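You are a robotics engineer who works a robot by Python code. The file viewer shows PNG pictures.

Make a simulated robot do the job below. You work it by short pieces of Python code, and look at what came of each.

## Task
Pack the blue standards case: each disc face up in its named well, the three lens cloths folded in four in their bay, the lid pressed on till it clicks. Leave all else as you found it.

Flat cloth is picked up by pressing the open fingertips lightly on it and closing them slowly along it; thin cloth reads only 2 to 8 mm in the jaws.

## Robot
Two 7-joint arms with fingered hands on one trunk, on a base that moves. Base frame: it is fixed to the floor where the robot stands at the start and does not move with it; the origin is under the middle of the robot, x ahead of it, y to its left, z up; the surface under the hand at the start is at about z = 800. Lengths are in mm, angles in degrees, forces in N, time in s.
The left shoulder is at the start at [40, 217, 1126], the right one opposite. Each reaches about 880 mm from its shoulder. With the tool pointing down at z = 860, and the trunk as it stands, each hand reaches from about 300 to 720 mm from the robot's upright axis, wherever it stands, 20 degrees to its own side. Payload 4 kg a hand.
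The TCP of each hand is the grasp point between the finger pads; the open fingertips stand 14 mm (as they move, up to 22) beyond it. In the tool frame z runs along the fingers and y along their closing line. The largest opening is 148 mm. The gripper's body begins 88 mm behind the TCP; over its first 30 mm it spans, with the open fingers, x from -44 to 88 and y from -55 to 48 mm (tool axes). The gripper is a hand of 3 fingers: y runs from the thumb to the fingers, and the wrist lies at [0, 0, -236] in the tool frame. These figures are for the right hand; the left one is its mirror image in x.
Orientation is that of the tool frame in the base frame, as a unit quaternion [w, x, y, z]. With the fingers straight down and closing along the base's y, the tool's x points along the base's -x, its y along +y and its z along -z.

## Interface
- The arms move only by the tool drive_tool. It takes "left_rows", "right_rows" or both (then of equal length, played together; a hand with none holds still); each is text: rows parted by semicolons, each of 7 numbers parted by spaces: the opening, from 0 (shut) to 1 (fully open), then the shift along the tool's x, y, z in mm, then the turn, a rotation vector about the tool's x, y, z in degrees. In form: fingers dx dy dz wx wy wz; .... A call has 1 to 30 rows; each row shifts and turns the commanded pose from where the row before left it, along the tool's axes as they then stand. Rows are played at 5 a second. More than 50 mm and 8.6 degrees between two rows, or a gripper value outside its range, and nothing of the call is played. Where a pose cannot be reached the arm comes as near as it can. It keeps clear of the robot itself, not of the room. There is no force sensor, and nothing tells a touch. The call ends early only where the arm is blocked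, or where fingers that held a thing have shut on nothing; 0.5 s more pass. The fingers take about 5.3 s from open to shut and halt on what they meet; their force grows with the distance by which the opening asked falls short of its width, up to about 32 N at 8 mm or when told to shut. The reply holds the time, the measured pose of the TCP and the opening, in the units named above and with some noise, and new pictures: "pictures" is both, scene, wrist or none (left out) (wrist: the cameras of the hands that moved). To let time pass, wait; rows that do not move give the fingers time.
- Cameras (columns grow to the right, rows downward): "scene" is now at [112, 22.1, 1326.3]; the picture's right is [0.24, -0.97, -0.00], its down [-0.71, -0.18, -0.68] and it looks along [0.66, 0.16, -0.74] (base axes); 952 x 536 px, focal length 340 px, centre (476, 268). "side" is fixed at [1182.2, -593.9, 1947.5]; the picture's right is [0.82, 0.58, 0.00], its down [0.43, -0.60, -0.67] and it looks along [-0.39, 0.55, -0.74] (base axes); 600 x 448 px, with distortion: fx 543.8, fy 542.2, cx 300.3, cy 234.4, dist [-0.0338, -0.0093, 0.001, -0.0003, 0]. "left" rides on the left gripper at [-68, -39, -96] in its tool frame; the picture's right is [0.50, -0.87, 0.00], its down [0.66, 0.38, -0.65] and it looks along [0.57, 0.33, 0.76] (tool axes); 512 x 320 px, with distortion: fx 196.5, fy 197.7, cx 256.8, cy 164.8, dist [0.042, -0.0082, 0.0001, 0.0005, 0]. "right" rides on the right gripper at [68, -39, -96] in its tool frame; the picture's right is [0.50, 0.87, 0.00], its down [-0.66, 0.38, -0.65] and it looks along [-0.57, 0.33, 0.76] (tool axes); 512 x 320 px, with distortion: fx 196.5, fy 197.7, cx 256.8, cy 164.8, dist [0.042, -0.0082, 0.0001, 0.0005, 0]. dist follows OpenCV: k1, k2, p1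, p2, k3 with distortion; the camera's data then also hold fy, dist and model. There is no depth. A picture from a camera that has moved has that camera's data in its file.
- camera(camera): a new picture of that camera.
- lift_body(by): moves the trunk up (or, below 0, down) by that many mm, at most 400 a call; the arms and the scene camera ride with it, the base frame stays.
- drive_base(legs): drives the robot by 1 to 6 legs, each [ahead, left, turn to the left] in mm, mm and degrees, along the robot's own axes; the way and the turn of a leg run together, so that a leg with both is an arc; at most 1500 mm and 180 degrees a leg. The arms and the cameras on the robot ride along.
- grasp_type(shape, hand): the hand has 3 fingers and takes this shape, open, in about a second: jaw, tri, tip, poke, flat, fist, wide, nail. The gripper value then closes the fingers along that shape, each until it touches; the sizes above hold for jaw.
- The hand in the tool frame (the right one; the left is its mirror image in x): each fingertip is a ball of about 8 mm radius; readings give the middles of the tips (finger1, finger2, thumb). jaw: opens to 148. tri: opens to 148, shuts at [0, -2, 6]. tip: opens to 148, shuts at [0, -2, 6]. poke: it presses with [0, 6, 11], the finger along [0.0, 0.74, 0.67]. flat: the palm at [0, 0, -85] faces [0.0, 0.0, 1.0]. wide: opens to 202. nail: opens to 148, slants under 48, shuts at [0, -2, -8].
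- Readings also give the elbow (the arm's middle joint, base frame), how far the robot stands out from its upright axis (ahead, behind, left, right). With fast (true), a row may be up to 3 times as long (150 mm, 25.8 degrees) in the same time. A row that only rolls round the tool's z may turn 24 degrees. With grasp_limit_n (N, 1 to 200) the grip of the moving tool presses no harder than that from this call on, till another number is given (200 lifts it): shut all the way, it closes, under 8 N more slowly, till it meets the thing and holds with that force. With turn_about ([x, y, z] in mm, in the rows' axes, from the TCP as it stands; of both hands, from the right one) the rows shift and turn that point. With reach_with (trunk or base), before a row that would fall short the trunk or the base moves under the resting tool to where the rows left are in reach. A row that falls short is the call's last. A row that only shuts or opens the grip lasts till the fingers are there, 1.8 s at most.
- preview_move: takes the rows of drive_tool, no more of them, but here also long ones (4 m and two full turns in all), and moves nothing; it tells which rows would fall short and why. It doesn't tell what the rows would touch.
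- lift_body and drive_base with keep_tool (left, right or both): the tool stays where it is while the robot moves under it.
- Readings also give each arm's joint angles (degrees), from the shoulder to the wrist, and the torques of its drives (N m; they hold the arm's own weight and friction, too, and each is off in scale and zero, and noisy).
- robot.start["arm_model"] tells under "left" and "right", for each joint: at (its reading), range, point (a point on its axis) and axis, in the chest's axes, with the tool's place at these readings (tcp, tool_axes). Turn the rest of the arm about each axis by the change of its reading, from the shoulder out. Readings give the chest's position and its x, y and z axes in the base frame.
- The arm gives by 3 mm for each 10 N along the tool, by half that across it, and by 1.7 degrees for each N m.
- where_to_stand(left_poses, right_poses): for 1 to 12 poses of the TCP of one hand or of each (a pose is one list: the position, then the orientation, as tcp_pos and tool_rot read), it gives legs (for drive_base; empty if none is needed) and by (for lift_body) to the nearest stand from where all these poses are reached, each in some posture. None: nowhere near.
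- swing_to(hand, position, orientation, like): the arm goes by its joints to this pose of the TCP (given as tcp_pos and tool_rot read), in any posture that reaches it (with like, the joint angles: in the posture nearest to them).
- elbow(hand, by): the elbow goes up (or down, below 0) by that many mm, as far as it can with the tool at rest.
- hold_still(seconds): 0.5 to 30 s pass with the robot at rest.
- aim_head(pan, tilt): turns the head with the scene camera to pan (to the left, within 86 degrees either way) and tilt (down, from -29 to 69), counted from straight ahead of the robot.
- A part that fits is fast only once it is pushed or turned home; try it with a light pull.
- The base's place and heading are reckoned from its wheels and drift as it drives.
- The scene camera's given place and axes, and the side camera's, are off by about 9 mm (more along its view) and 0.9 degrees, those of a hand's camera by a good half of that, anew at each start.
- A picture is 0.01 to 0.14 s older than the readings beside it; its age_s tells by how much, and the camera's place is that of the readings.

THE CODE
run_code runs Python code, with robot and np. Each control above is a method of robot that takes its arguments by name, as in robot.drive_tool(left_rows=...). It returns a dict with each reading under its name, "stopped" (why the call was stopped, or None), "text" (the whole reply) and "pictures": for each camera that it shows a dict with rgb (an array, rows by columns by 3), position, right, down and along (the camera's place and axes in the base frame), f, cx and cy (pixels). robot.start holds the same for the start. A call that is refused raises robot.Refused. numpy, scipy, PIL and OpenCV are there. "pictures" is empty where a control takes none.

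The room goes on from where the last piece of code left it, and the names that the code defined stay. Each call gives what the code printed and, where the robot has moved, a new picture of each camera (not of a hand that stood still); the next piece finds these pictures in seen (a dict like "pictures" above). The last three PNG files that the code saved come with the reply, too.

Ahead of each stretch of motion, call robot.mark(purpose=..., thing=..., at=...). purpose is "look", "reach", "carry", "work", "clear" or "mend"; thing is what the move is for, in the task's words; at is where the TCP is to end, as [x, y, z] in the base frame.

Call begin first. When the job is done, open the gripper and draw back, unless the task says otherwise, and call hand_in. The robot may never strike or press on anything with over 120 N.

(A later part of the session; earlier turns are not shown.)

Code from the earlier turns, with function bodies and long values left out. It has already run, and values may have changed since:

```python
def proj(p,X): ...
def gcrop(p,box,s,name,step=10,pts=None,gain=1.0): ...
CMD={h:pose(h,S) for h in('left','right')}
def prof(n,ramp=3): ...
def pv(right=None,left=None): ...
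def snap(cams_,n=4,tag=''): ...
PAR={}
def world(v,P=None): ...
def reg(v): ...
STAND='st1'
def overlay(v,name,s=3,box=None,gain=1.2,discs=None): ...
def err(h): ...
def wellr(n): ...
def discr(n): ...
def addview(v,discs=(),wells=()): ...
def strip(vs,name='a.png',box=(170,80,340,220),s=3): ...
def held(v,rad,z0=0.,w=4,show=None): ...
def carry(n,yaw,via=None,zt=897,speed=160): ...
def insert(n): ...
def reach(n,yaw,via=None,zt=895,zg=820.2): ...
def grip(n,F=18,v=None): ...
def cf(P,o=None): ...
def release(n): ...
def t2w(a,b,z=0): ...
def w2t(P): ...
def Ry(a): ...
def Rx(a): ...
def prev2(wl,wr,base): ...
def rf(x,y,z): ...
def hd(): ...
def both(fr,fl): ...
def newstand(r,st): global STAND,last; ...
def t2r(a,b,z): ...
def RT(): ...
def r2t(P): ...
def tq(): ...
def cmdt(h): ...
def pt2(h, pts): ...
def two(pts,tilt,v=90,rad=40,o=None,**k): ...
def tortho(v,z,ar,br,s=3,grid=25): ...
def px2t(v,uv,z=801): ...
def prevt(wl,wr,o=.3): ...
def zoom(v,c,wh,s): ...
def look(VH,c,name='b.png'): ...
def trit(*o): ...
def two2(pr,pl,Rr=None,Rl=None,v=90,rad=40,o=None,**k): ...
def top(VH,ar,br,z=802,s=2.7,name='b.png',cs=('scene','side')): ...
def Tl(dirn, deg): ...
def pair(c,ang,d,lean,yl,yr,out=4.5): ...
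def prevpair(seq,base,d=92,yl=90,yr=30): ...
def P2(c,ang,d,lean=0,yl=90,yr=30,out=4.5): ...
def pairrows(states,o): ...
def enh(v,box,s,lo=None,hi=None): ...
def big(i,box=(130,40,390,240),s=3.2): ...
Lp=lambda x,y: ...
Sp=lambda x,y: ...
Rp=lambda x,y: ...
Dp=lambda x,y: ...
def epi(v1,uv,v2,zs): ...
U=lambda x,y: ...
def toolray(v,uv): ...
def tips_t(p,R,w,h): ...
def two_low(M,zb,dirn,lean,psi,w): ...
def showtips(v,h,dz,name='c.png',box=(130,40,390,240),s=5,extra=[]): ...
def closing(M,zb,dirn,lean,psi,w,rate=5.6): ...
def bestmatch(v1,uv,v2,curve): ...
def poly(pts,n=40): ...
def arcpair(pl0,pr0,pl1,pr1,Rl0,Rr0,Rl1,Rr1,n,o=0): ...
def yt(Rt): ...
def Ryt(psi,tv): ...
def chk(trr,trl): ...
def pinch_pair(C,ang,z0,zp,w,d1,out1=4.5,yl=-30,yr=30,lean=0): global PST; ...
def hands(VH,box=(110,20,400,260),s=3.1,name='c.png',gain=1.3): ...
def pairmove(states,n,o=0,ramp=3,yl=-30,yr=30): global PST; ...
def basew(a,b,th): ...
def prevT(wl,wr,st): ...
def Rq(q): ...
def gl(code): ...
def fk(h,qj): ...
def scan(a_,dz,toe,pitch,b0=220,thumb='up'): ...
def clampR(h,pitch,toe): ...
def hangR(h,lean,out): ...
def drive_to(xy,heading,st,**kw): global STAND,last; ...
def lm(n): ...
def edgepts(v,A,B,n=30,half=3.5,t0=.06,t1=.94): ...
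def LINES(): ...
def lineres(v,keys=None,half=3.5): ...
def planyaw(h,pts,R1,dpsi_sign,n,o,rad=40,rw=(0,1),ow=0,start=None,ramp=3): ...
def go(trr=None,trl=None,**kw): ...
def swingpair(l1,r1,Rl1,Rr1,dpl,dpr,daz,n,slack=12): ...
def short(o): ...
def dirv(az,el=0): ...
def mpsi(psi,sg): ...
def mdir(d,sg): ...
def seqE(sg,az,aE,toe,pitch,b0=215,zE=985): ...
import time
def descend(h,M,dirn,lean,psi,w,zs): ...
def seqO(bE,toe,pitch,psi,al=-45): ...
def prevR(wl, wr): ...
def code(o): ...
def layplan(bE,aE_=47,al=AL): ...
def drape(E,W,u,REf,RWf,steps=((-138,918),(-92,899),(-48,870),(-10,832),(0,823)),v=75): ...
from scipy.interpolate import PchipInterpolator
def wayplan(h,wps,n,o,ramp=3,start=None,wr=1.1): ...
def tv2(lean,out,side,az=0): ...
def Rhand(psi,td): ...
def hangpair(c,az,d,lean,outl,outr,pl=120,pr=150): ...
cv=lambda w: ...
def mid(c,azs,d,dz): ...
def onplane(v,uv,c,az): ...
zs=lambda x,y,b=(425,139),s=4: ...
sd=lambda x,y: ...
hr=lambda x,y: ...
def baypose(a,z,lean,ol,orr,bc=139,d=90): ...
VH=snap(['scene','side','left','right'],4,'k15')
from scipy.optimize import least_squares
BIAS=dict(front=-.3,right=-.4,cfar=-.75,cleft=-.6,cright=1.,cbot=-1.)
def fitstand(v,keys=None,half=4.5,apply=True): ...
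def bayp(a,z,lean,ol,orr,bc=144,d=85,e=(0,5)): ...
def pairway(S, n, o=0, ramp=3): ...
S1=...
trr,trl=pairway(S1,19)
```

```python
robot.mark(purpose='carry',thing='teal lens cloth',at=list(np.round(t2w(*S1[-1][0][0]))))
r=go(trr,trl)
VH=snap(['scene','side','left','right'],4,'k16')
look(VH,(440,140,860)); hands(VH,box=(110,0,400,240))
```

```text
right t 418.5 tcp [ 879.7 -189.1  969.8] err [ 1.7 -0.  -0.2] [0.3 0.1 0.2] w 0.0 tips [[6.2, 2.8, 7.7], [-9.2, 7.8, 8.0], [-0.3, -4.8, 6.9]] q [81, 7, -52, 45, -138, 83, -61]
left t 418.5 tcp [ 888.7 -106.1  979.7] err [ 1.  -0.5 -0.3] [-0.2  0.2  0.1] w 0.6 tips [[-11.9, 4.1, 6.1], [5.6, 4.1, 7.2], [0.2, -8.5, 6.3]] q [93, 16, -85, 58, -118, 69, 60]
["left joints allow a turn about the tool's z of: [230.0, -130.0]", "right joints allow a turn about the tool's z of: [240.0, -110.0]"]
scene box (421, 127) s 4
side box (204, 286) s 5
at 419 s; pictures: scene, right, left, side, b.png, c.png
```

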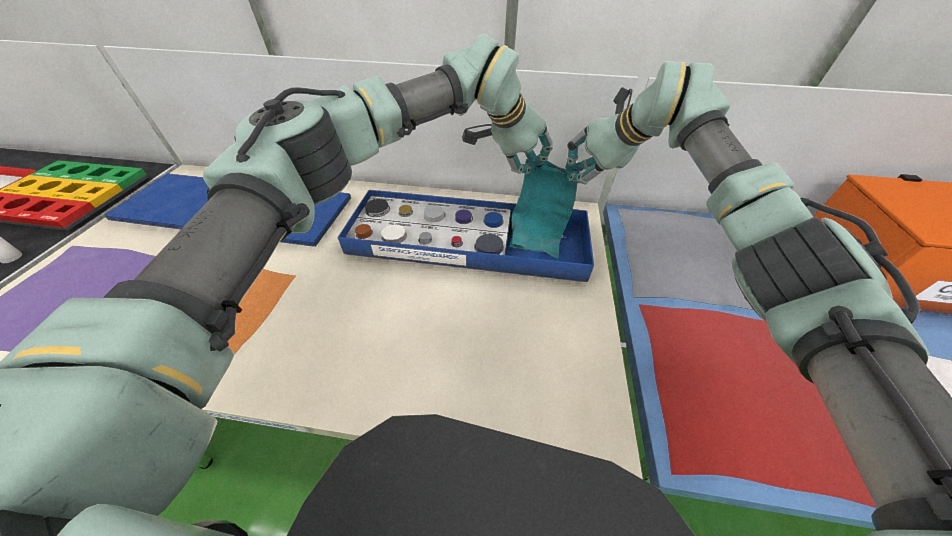

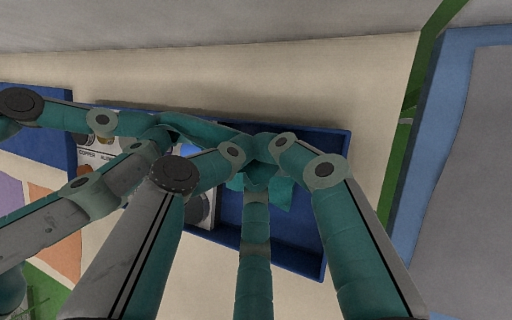

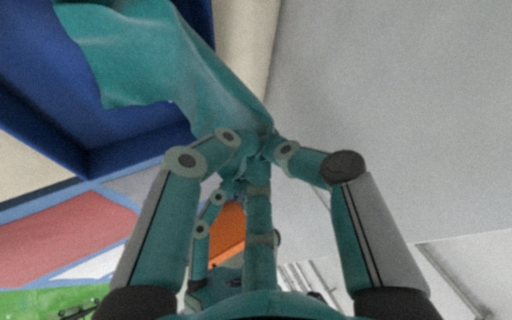

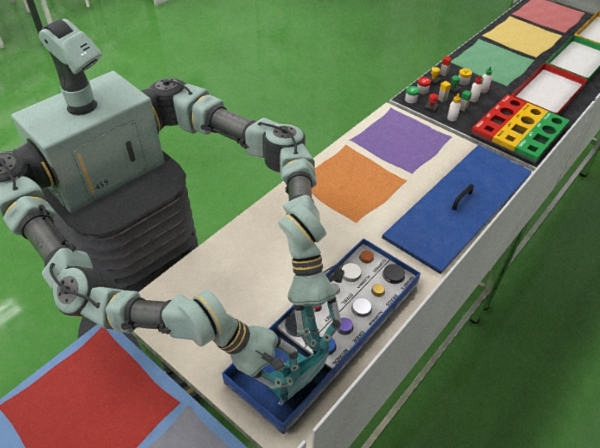

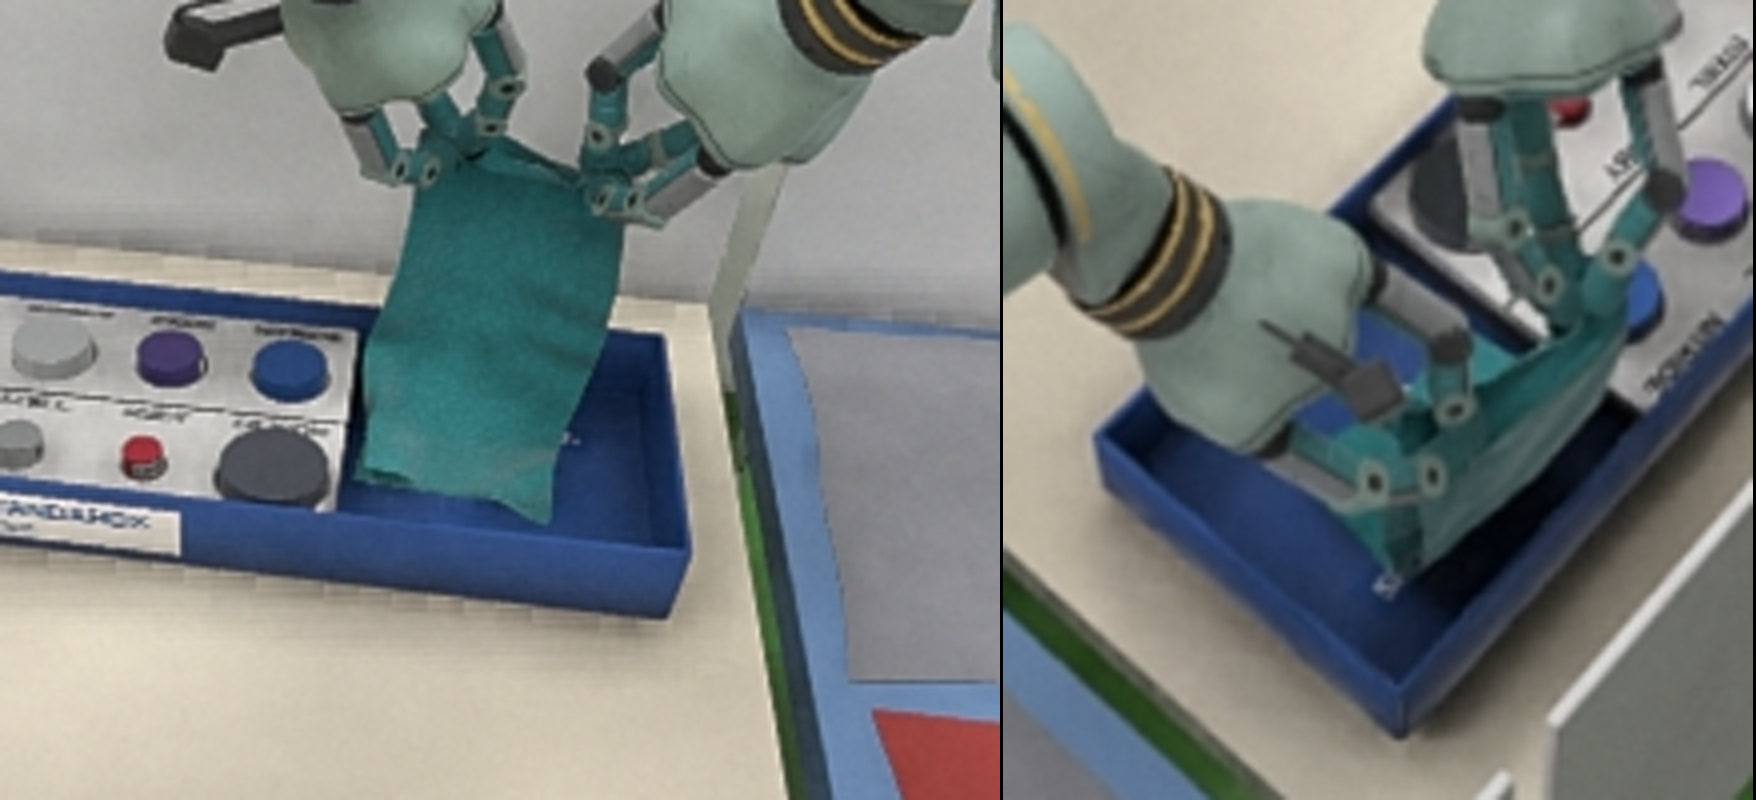

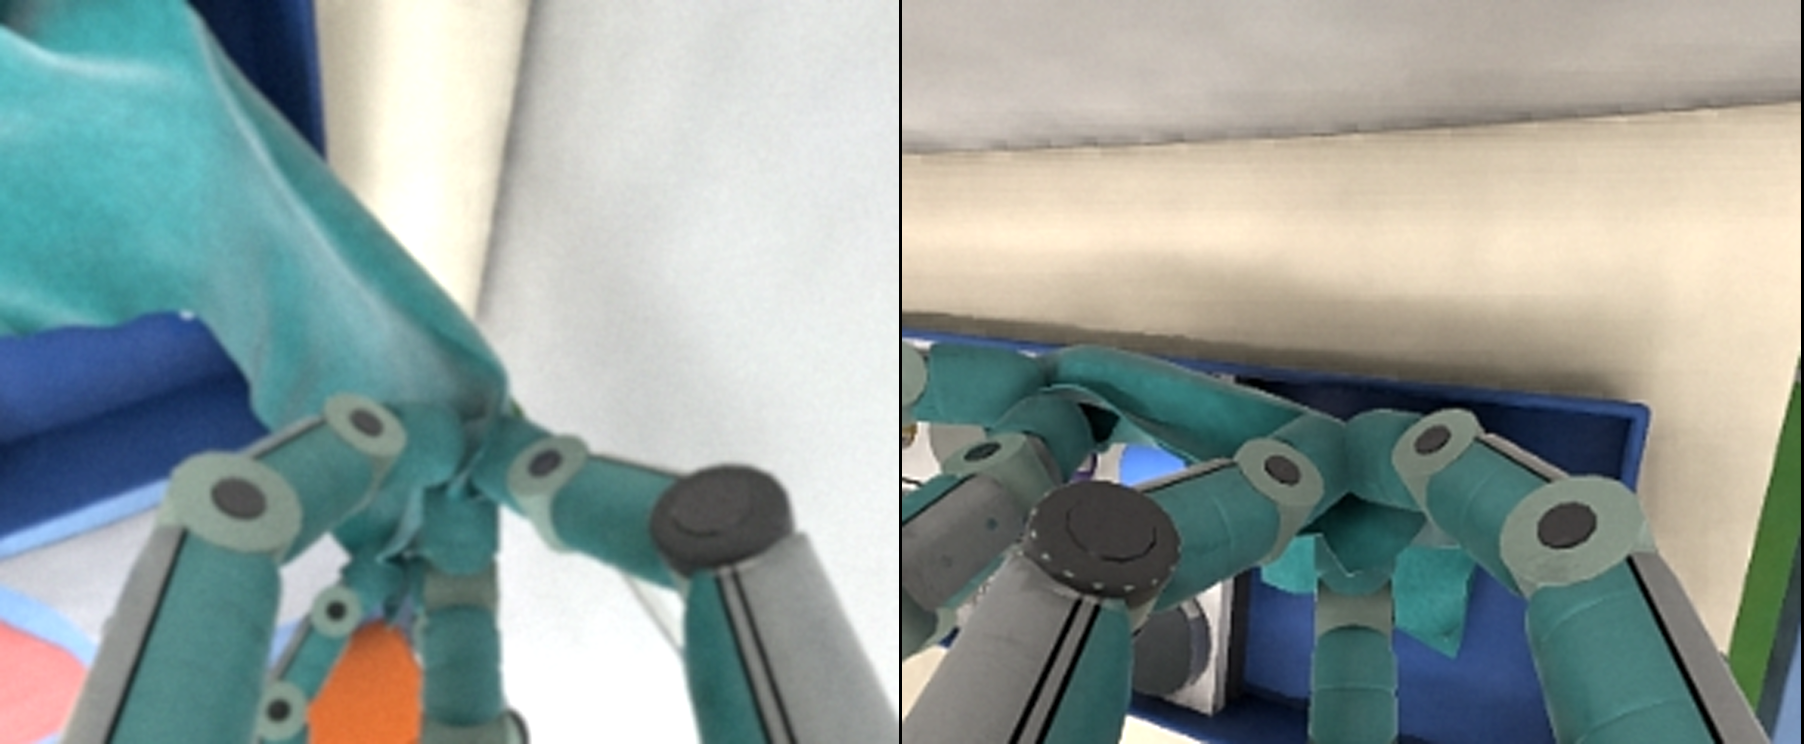

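```python
top(VH,(330,550),(30,260),z=808,s=3.6,cs=('scene','right'))
top(VH,(330,550),(30,260),z=808,s=3.6,cs=('left','side'),name='c.png')
gcrop(VH['left'],(0,0,300,220),4.5,'a.png',gain=1.3)
```

```text
at 419 s; pictures: b.png, c.png, a.png
```

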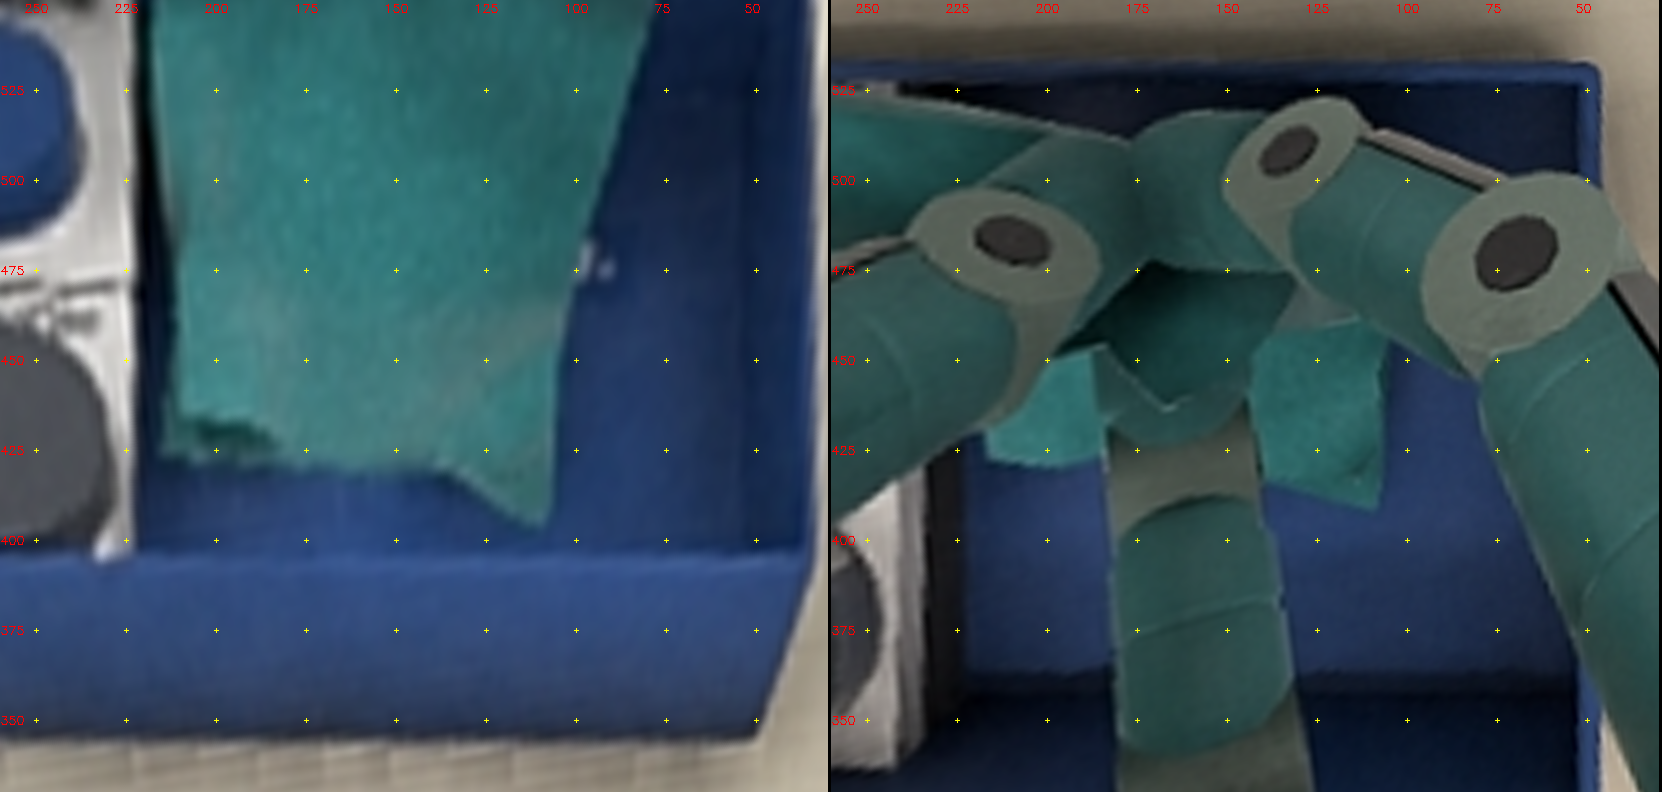

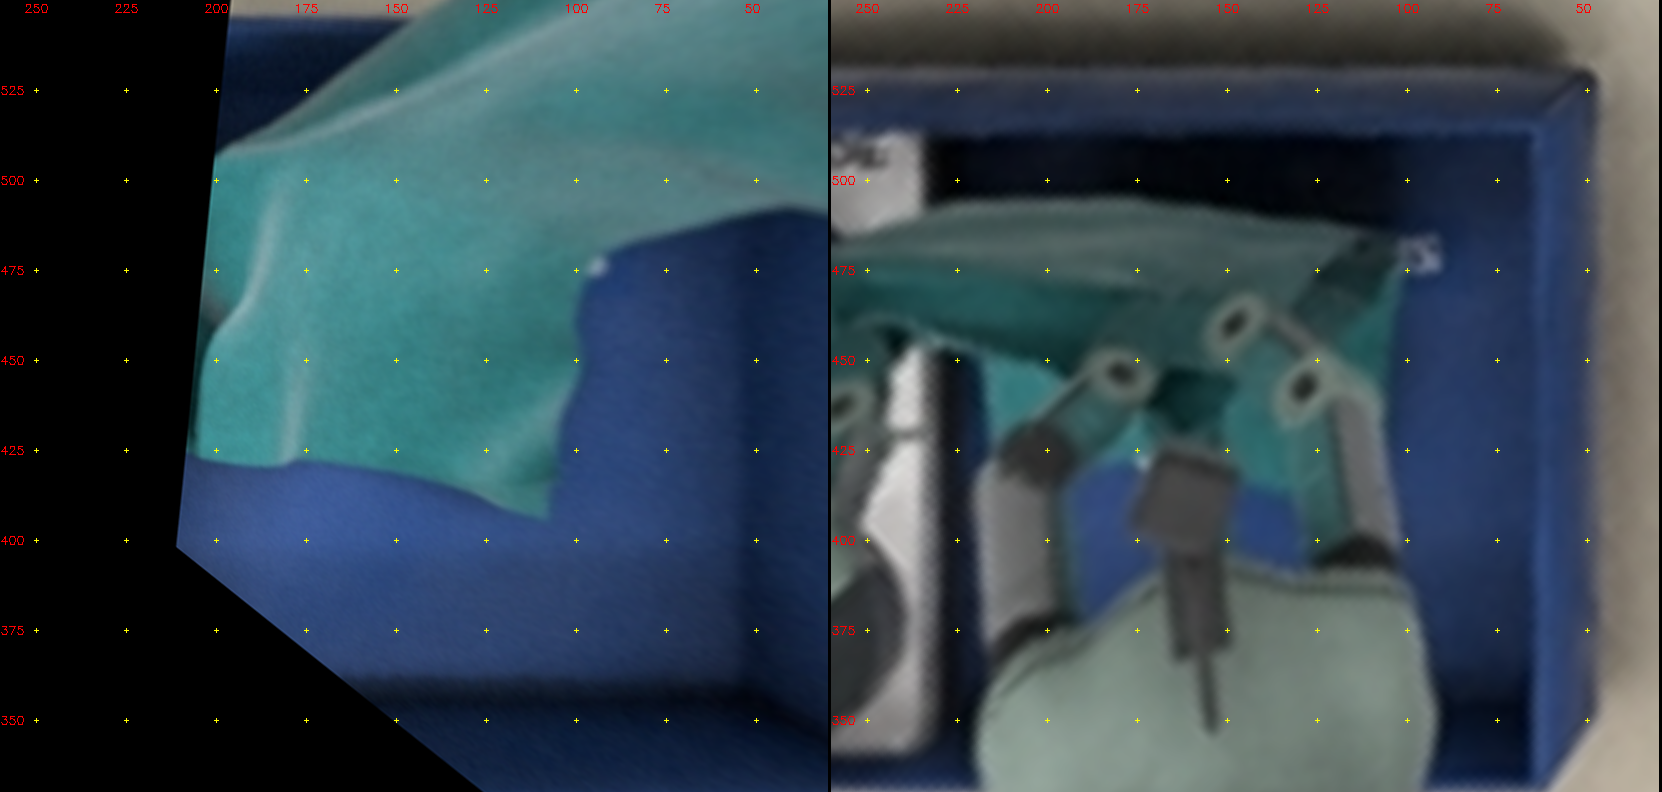

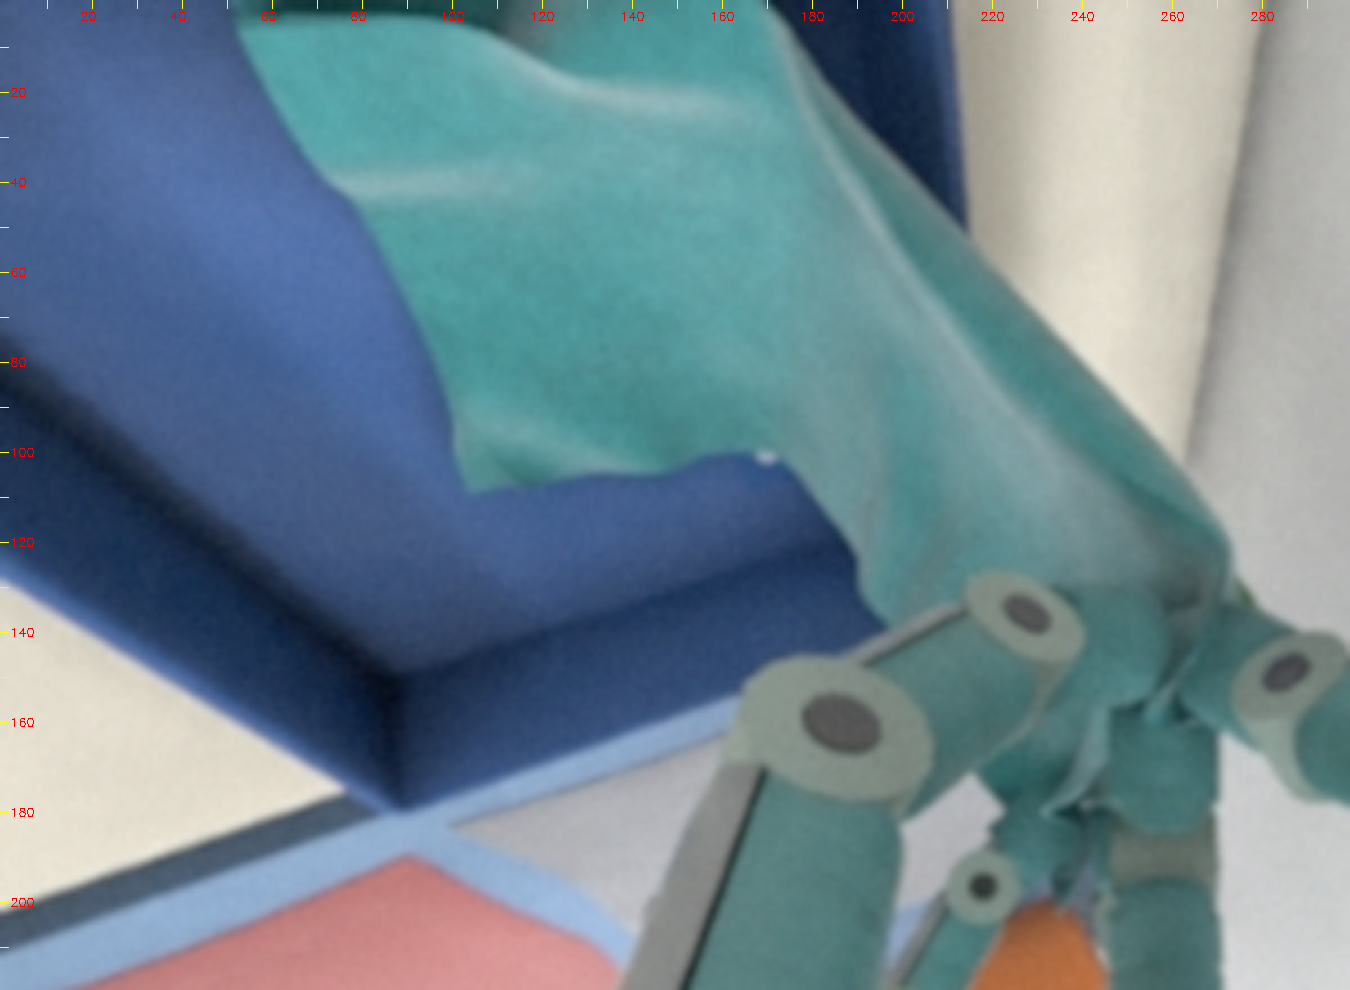

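```python
S2=[bayp(475,988,27,23,25,d=84,e=(0,2),bc=142),bayp(437,997,21,24,26,d=84,e=(0,0),bc=140)]
robot.mark(purpose='mend',thing='teal lens cloth',at=list(np.round(t2w(*S2[-1][0][0]))))
trr,trl=pairway(S2,8); chk(trr,trl)
r=go(trr,trl)
VH=snap(['scene','side','left','right'],4,'k17')
top(VH,(330,550),(30,260),z=808,s=3.6,cs=('left','right'))
look(VH,(440,140,860),'c.png')
```

```text
right max step 13.0 max turn 1.9 8
left max step 12.7 max turn 1.9 8
dist [85. 84. 84. 84. 84. 84. 84. 84.]
right t 421.8 tcp [ 812.8 -187.4  997. ] err [-0.1 -0.3  0. ] [-0.1 -0.2  0.1] w 0.0 tips [[6.2, 2.8, 7.7], [-9.2, 7.8, 8.0], [-0.3, -4.8, 6.9]] q [83, 14, -55, 60, -134, 98, -57]
left t 421.8 tcp [ 820.6 -103.7  996. ] err [ 0.  -0.3 -1. ] [-0.1 -0.1 -0.1] w 0.6 tips [[-10.6, 3.4, 6.0], [5.6, 4.1, 7.2], [0.2, -9.6, 5.2]] q [95, 21, -85, 70, -114, 78, 63]
["left joints allow a turn about the tool's z of: [230.0, -130.0]", "right joints allow a turn about the tool's z of: [240.0, -120.0]"]
scene box (421, 127) s 4
side box (204, 286) s 5
at 422 s; pictures: scene, right, left, side, b.png, c.png
```

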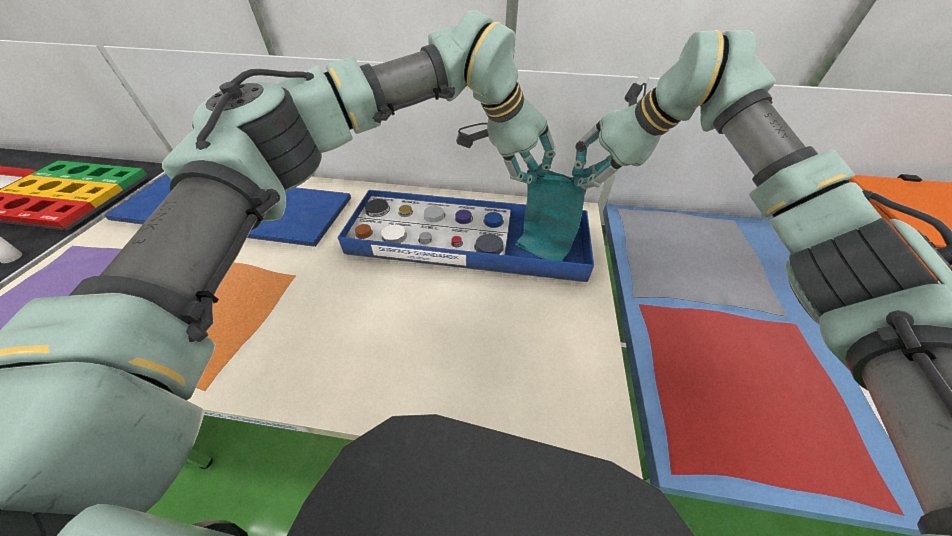

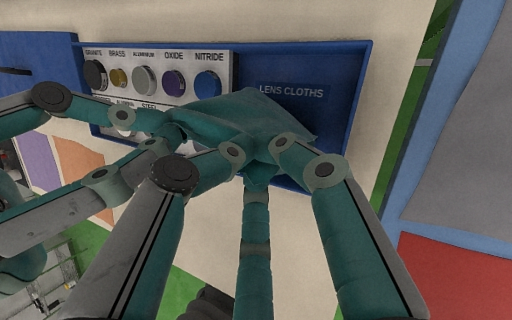

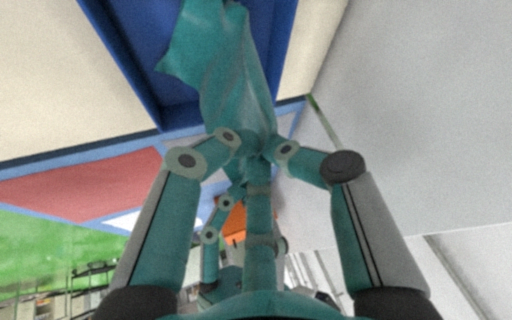

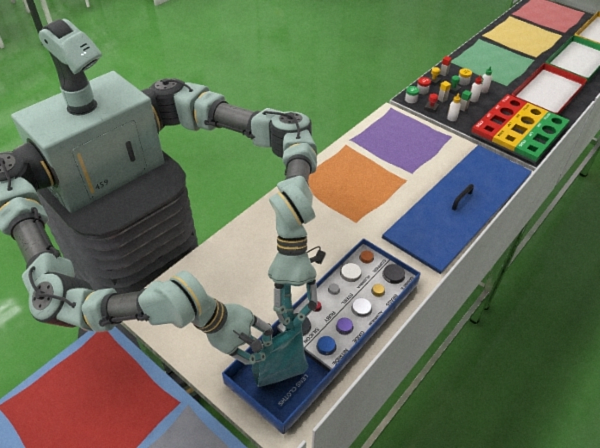

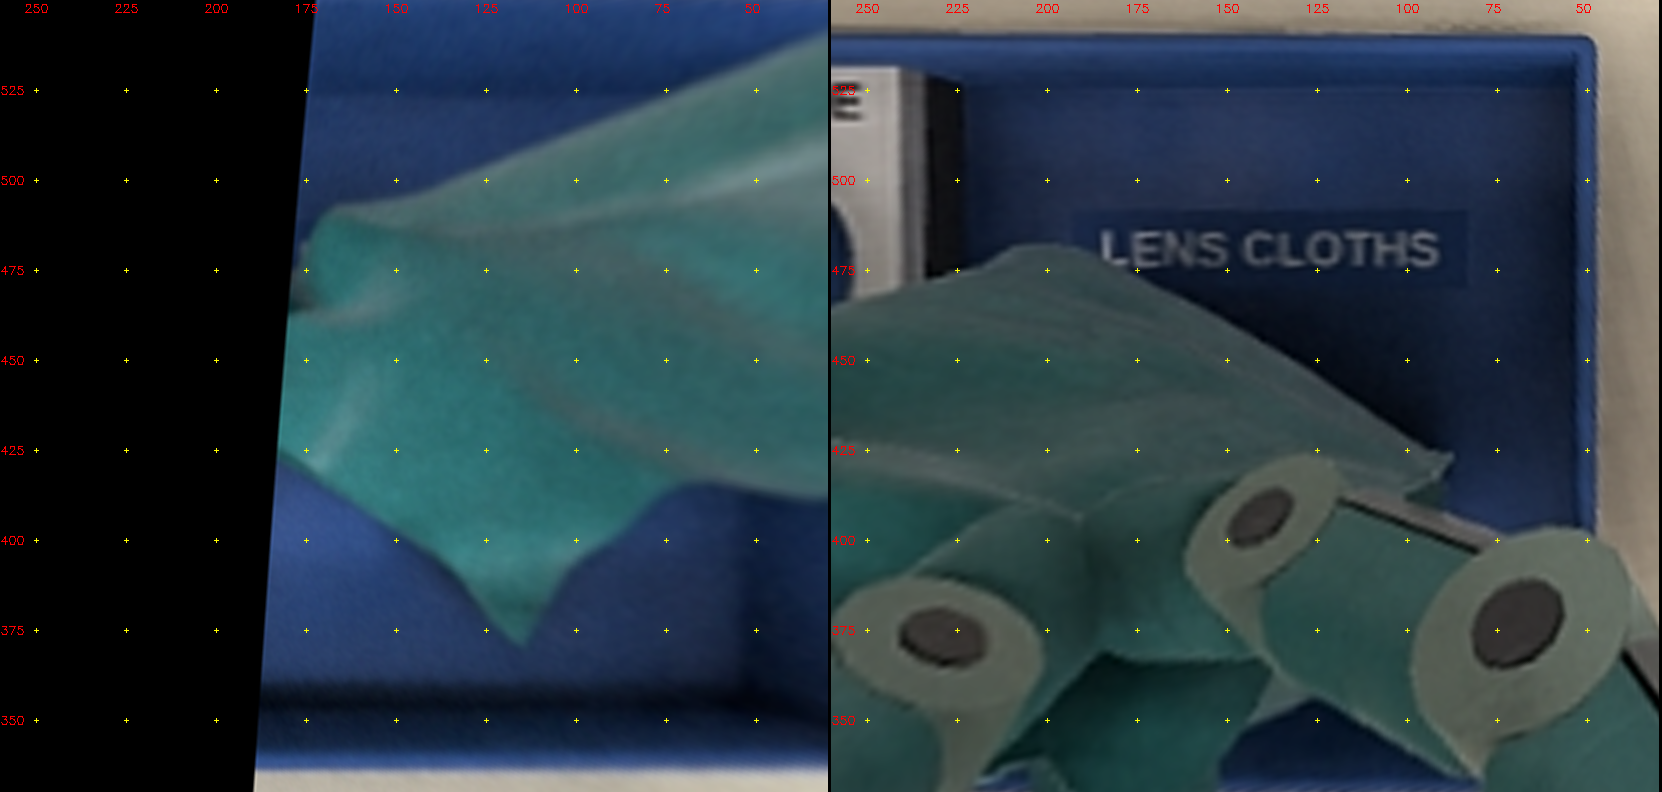

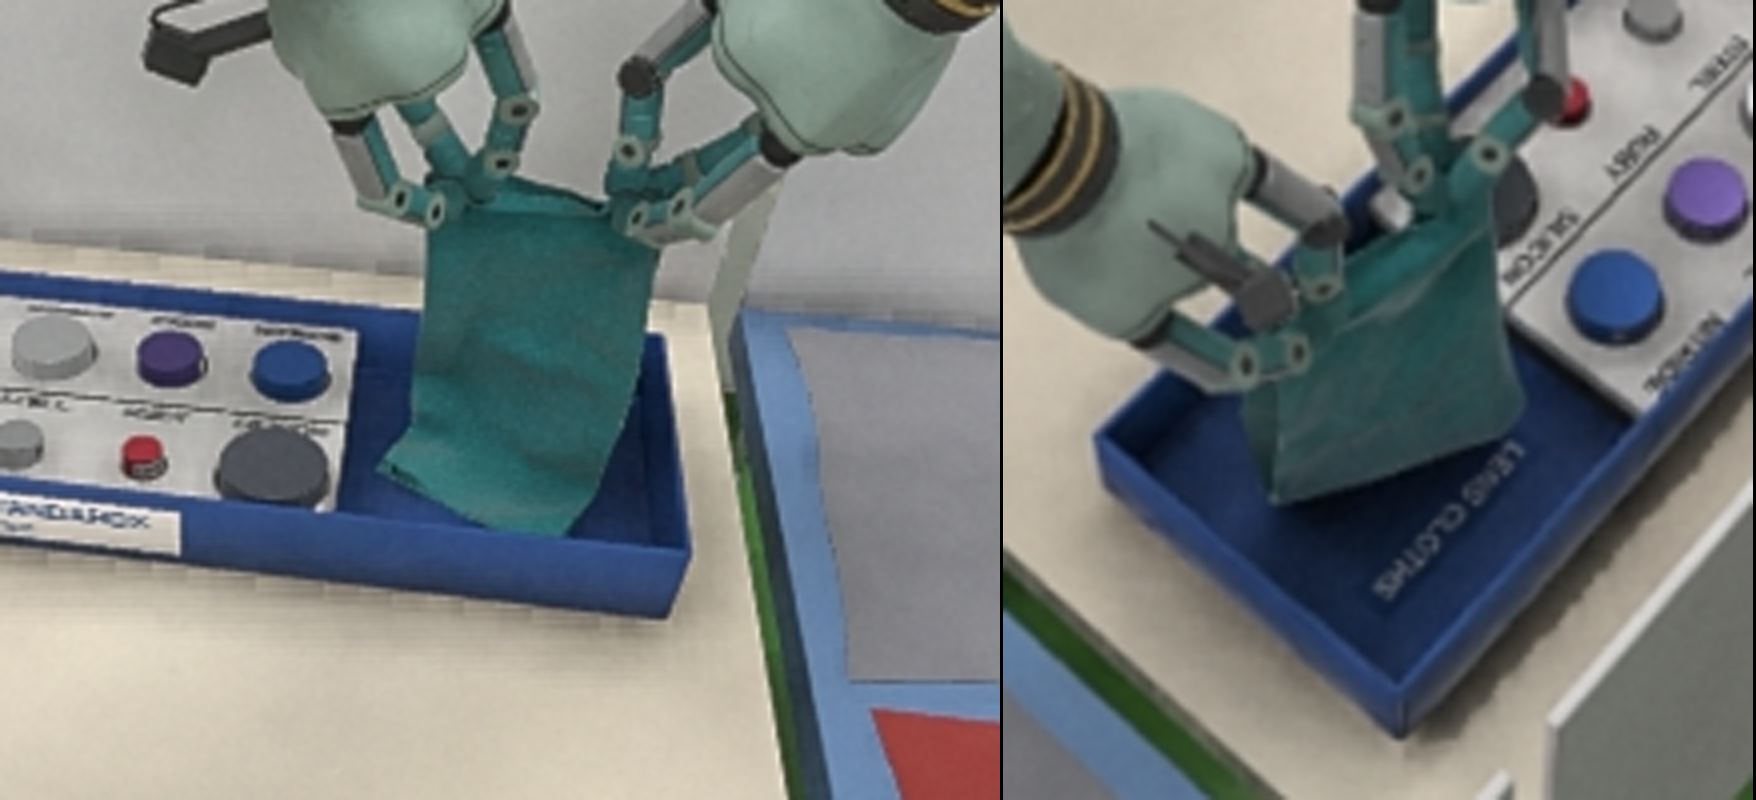

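```python
S2=[bayp(425,1025,19,24,27,d=84,e=(0,1),bc=141),bayp(412,1056,17,25,28,d=85,e=(0,2),bc=141),bayp(378,1060,13,26,29,d=85,e=(0,2),bc=141)]
robot.mark(purpose='mend',thing='teal lens cloth',at=list(np.round(t2w(*S2[-1][0][0]))))
trr,trl=pairway(S2,13); chk(trr,trl)
r=go(trr,trl)
time.sleep(1.5)
VH=snap(['scene','side','left','right'],4,'k18')
hands(VH,box=(110,0,400,240),name='b.png')
look(VH,(400,140,900),'c.png')
```

```text
right max step 10.7 max turn 1.1 13
left max step 11.4 max turn 1.1 13
dist [84. 84. 84. 84. 84. 85. 85. 85. 85. 85. 85. 85. 85.]
right t 425.5 tcp [ 754.4 -181.8 1057.7] err [ 0.2 -0.6 -0.3] [-0.2 -0.1 -0.1] w 0.0 tips [[6.2, 2.8, 7.7], [-9.2, 7.8, 8.0], [-0.3, -4.8, 6.9]] q [88, 18, -55, 66, -130, 112, -56]
left t 425.5 tcp [ 762.6  -96.  1061.2] err [ 0.6  0.5 -0.8] [ 0.   0.2 -0.2] w 0.6 tips [[-10.6, 3.4, 6.0], [5.6, 4.1, 7.2], [0.2, -9.6, 5.2]] q [102, 23, -83, 74, -106, 90, 62]
["left joints allow a turn about the tool's z of: [230.0, -130.0]", "right joints allow a turn about the tool's z of: [240.0, -120.0]"]
scene box (424, 123) s 4
side box (190, 267) s 5
at 427 s; pictures: scene, right, left, side, b.png, c.png
```

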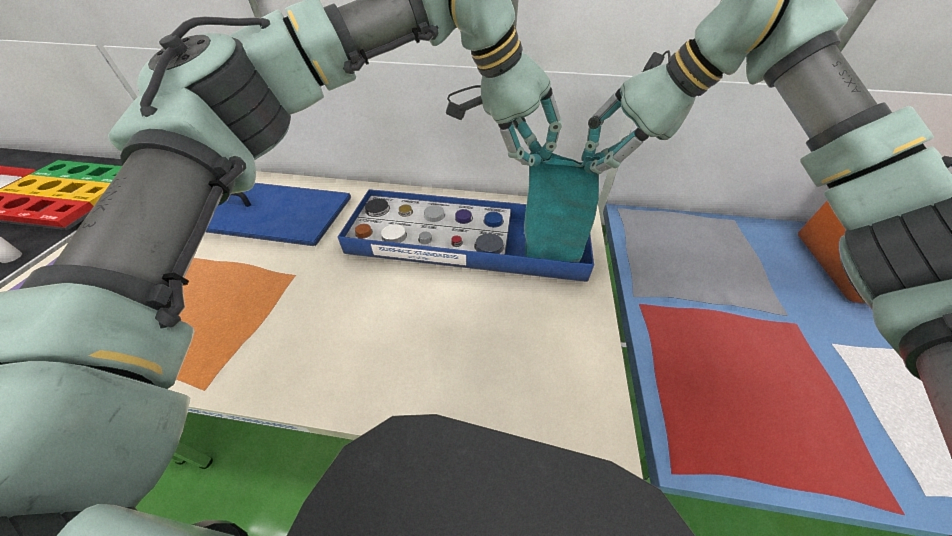

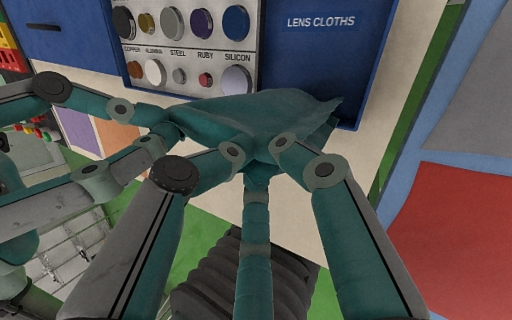

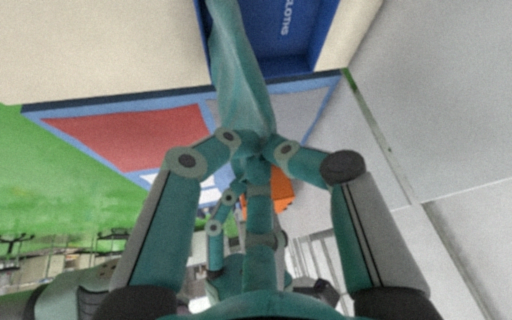

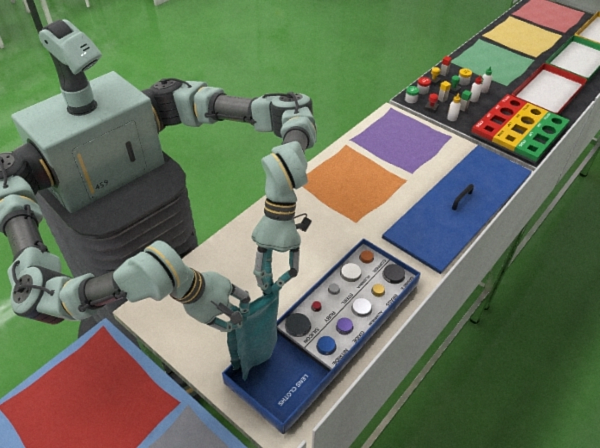

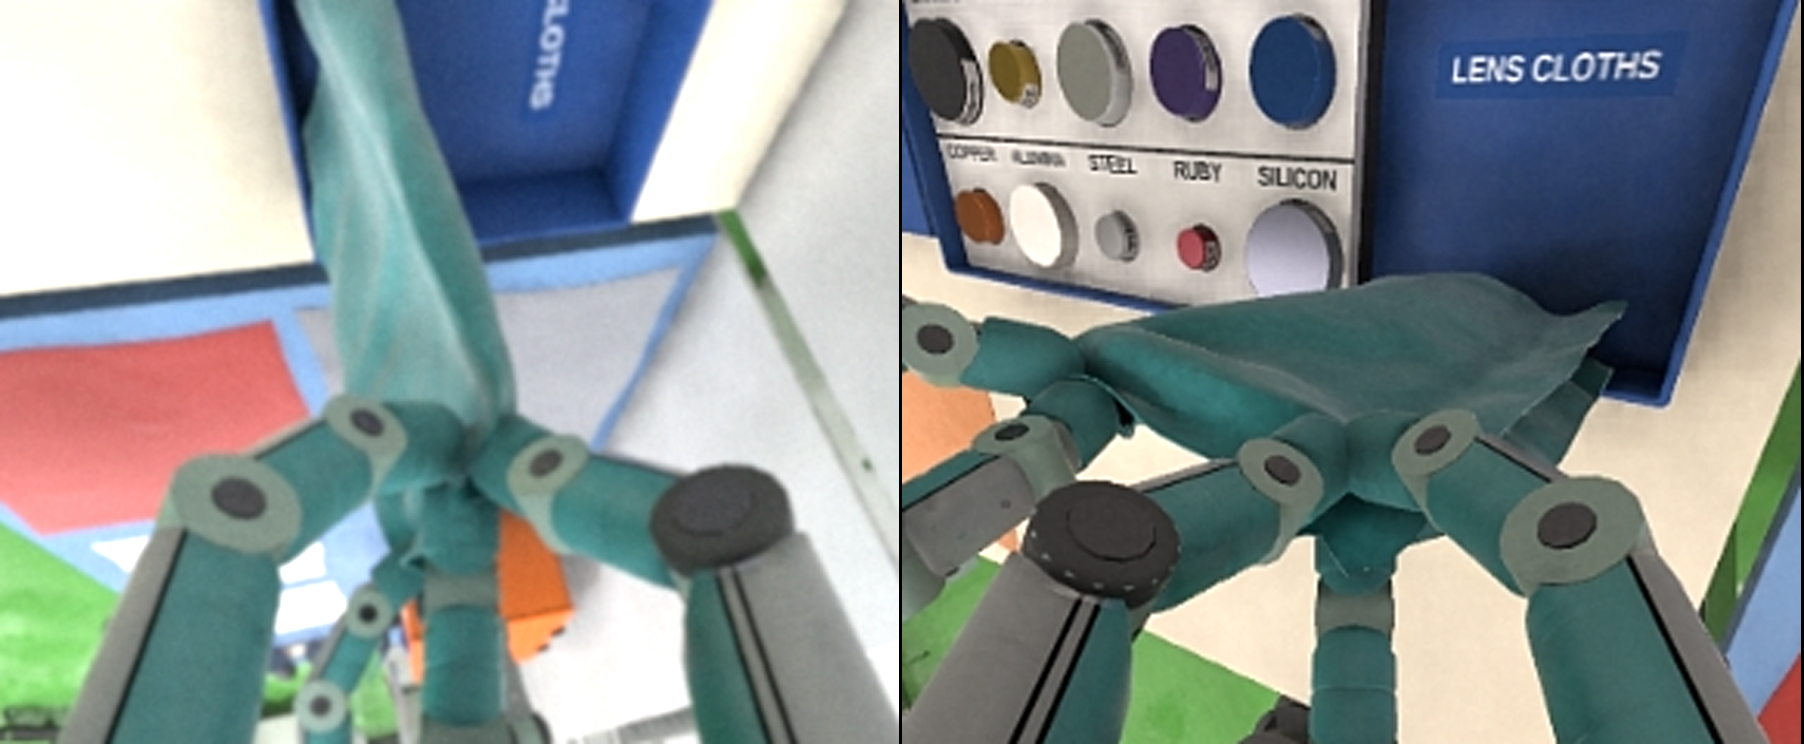

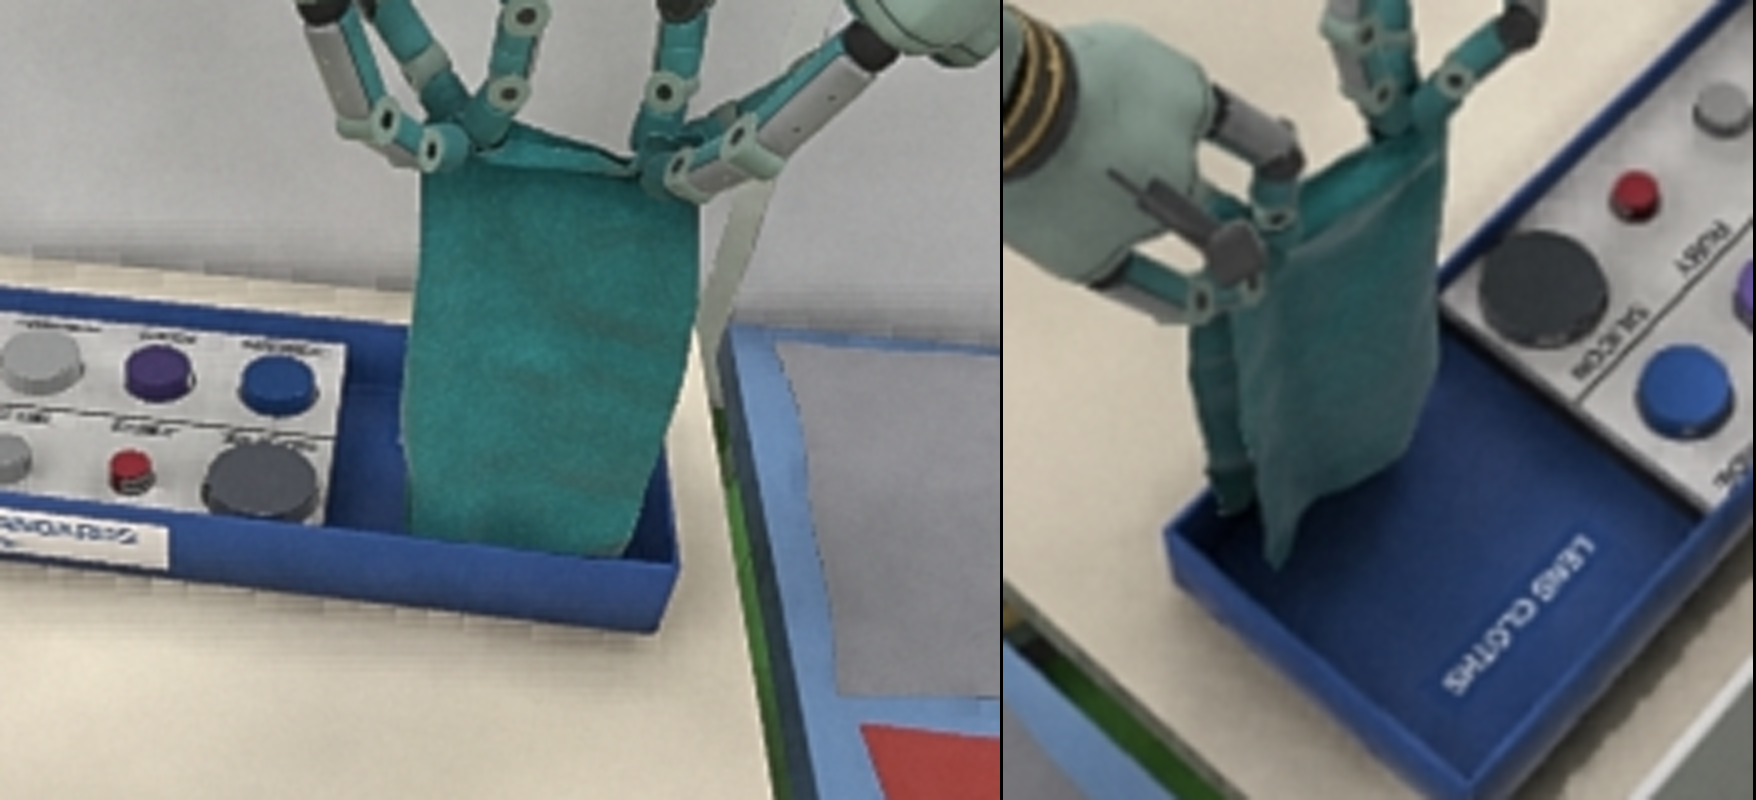

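```python
sd=lambda x,y:zs(x-1003,y,(190,267),5); hr=lambda x,y:(110+(x-902)/3.1-.35,y/3.1-.35)
print('far corner',trit((VH['side'],sd(1275,570)),(VH['right'],hr(1624,302))))
print('near corner',trit((VH['side'],sd(1222,516)),(VH['right'],hr(1612,368))))
c0=np.array([381,141,1060.])
for nm,xy in dict(tl=(423,180),tr=(698,205),ml=(404,400),mr=(680,370),bl=(412,535),br=(630,540)).items():
    print(nm,onplane(VH['scene'],zs(*xy,(424,123)),c0,0))
for nm,xy in dict(closed=(1405,455),mid=(1320,495),l=(1438,360)).items():
    print(nm,onplane(VH['side'],sd(*xy),c0,0))
gcrop(VH['right'],(230,60,380,170),9,'a.png',gain=1.5)
```

```text
far corner (array([386.7,  79.6, 817.2]), np.float64(0.7))
near corner (array([360.5,  75.3, 840.9]), np.float64(0.8))
tl [  53.9 1027.8]
tr [ -57.9 1027. ]
ml [ 49.  911.9]
mr [-71.6 944.6]
bl [ 35.1 823.7]
br [-73.9 836.9]
closed [ 27.  793.4]
mid [-27.3 831.2]
l [ 52.2 847.5]
at 427 s; pictures: a.png
```

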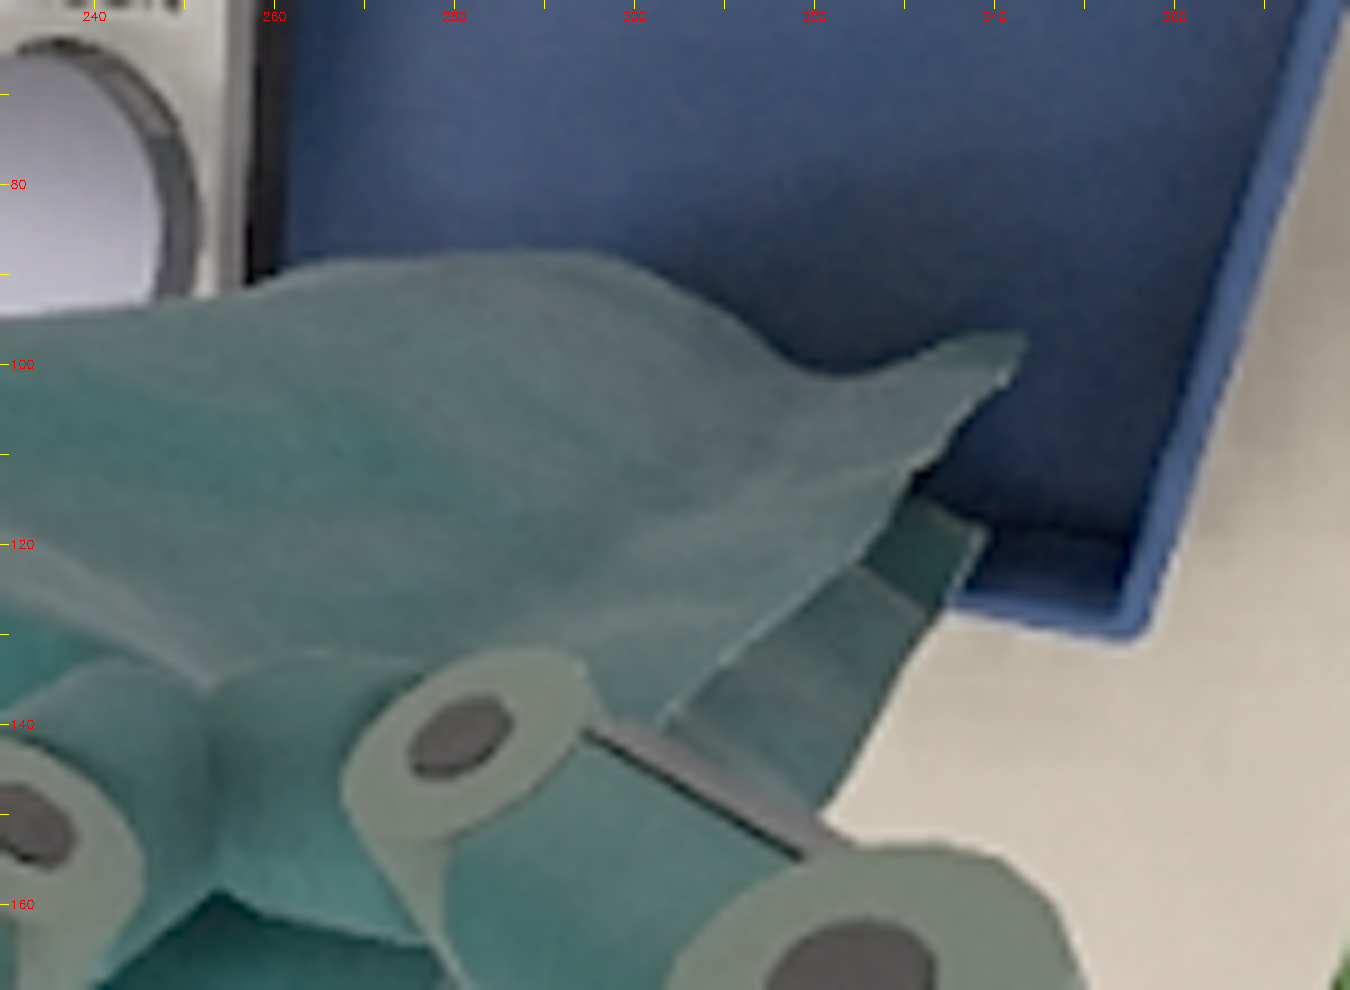

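```python
S3=[bayp(368,1047,12,26,29,d=85,e=(0,2),bc=145),bayp(400,1036,16,25,28,d=85,e=(0,2),bc=146),bayp(436,1006,21,24,26,d=84,e=(0,2),bc=146),bayp(474,966,26,22,24,d=84,e=(0,2),bc=146),bayp(503,932,31,21,22,d=83,e=(0,2),bc=146)]
robot.mark(purpose='work',thing='teal lens cloth',at=list(np.round(t2w(*S3[-1][0][0]))))
trr,trl=pairway(S3,22); chk(trr,trl)
r=go(trr,trl)
VH=snap(['scene','side','left','right'],4,'k19')
top(VH,(330,550),(30,260),z=808,s=3.6,cs=('left','right'))
look(VH,(440,140,860),'c.png')
```

```text
right max step 12.4 max turn 1.6 22
left max step 12.4 max turn 1.5 22
dist [85. 85. 85. 85. 85. 85. 85. 85. 84. 84. 84. 84. 84. 84. 84. 84. 84. 84. 84. 83. 83. 83.]
right t 431.7 tcp [ 880.  -186.9  929.2] err [ 0.8 -0.2 -0.8] [0.1 0.3 0.2] w 0.0 tips [[6.2, 2.8, 7.7], [-9.2, 7.8, 8.0], [-0.3, -4.8, 6.9]] q [78, 7, -53, 45, -140, 80, -59]
left t 431.7 tcp [ 887.  -104.2  933.5] err [ 0.2 -0.2 -0.5] [-0.2  0.1 -0.2] w 0.6 tips [[-10.6, 3.4, 6.0], [5.6, 4.1, 7.2], [-0.1, -8.6, 6.3]] q [89, 17, -86, 59, -121, 65, 63]
["left joints allow a turn about the tool's z of: [240.0, -130.0]", "right joints allow a turn about the tool's z of: [240.0, -120.0]"]
scene box (421, 126) s 4
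side box (204, 286) s 5
at 432 s; pictures: scene, right, left, side, b.png, c.png
```

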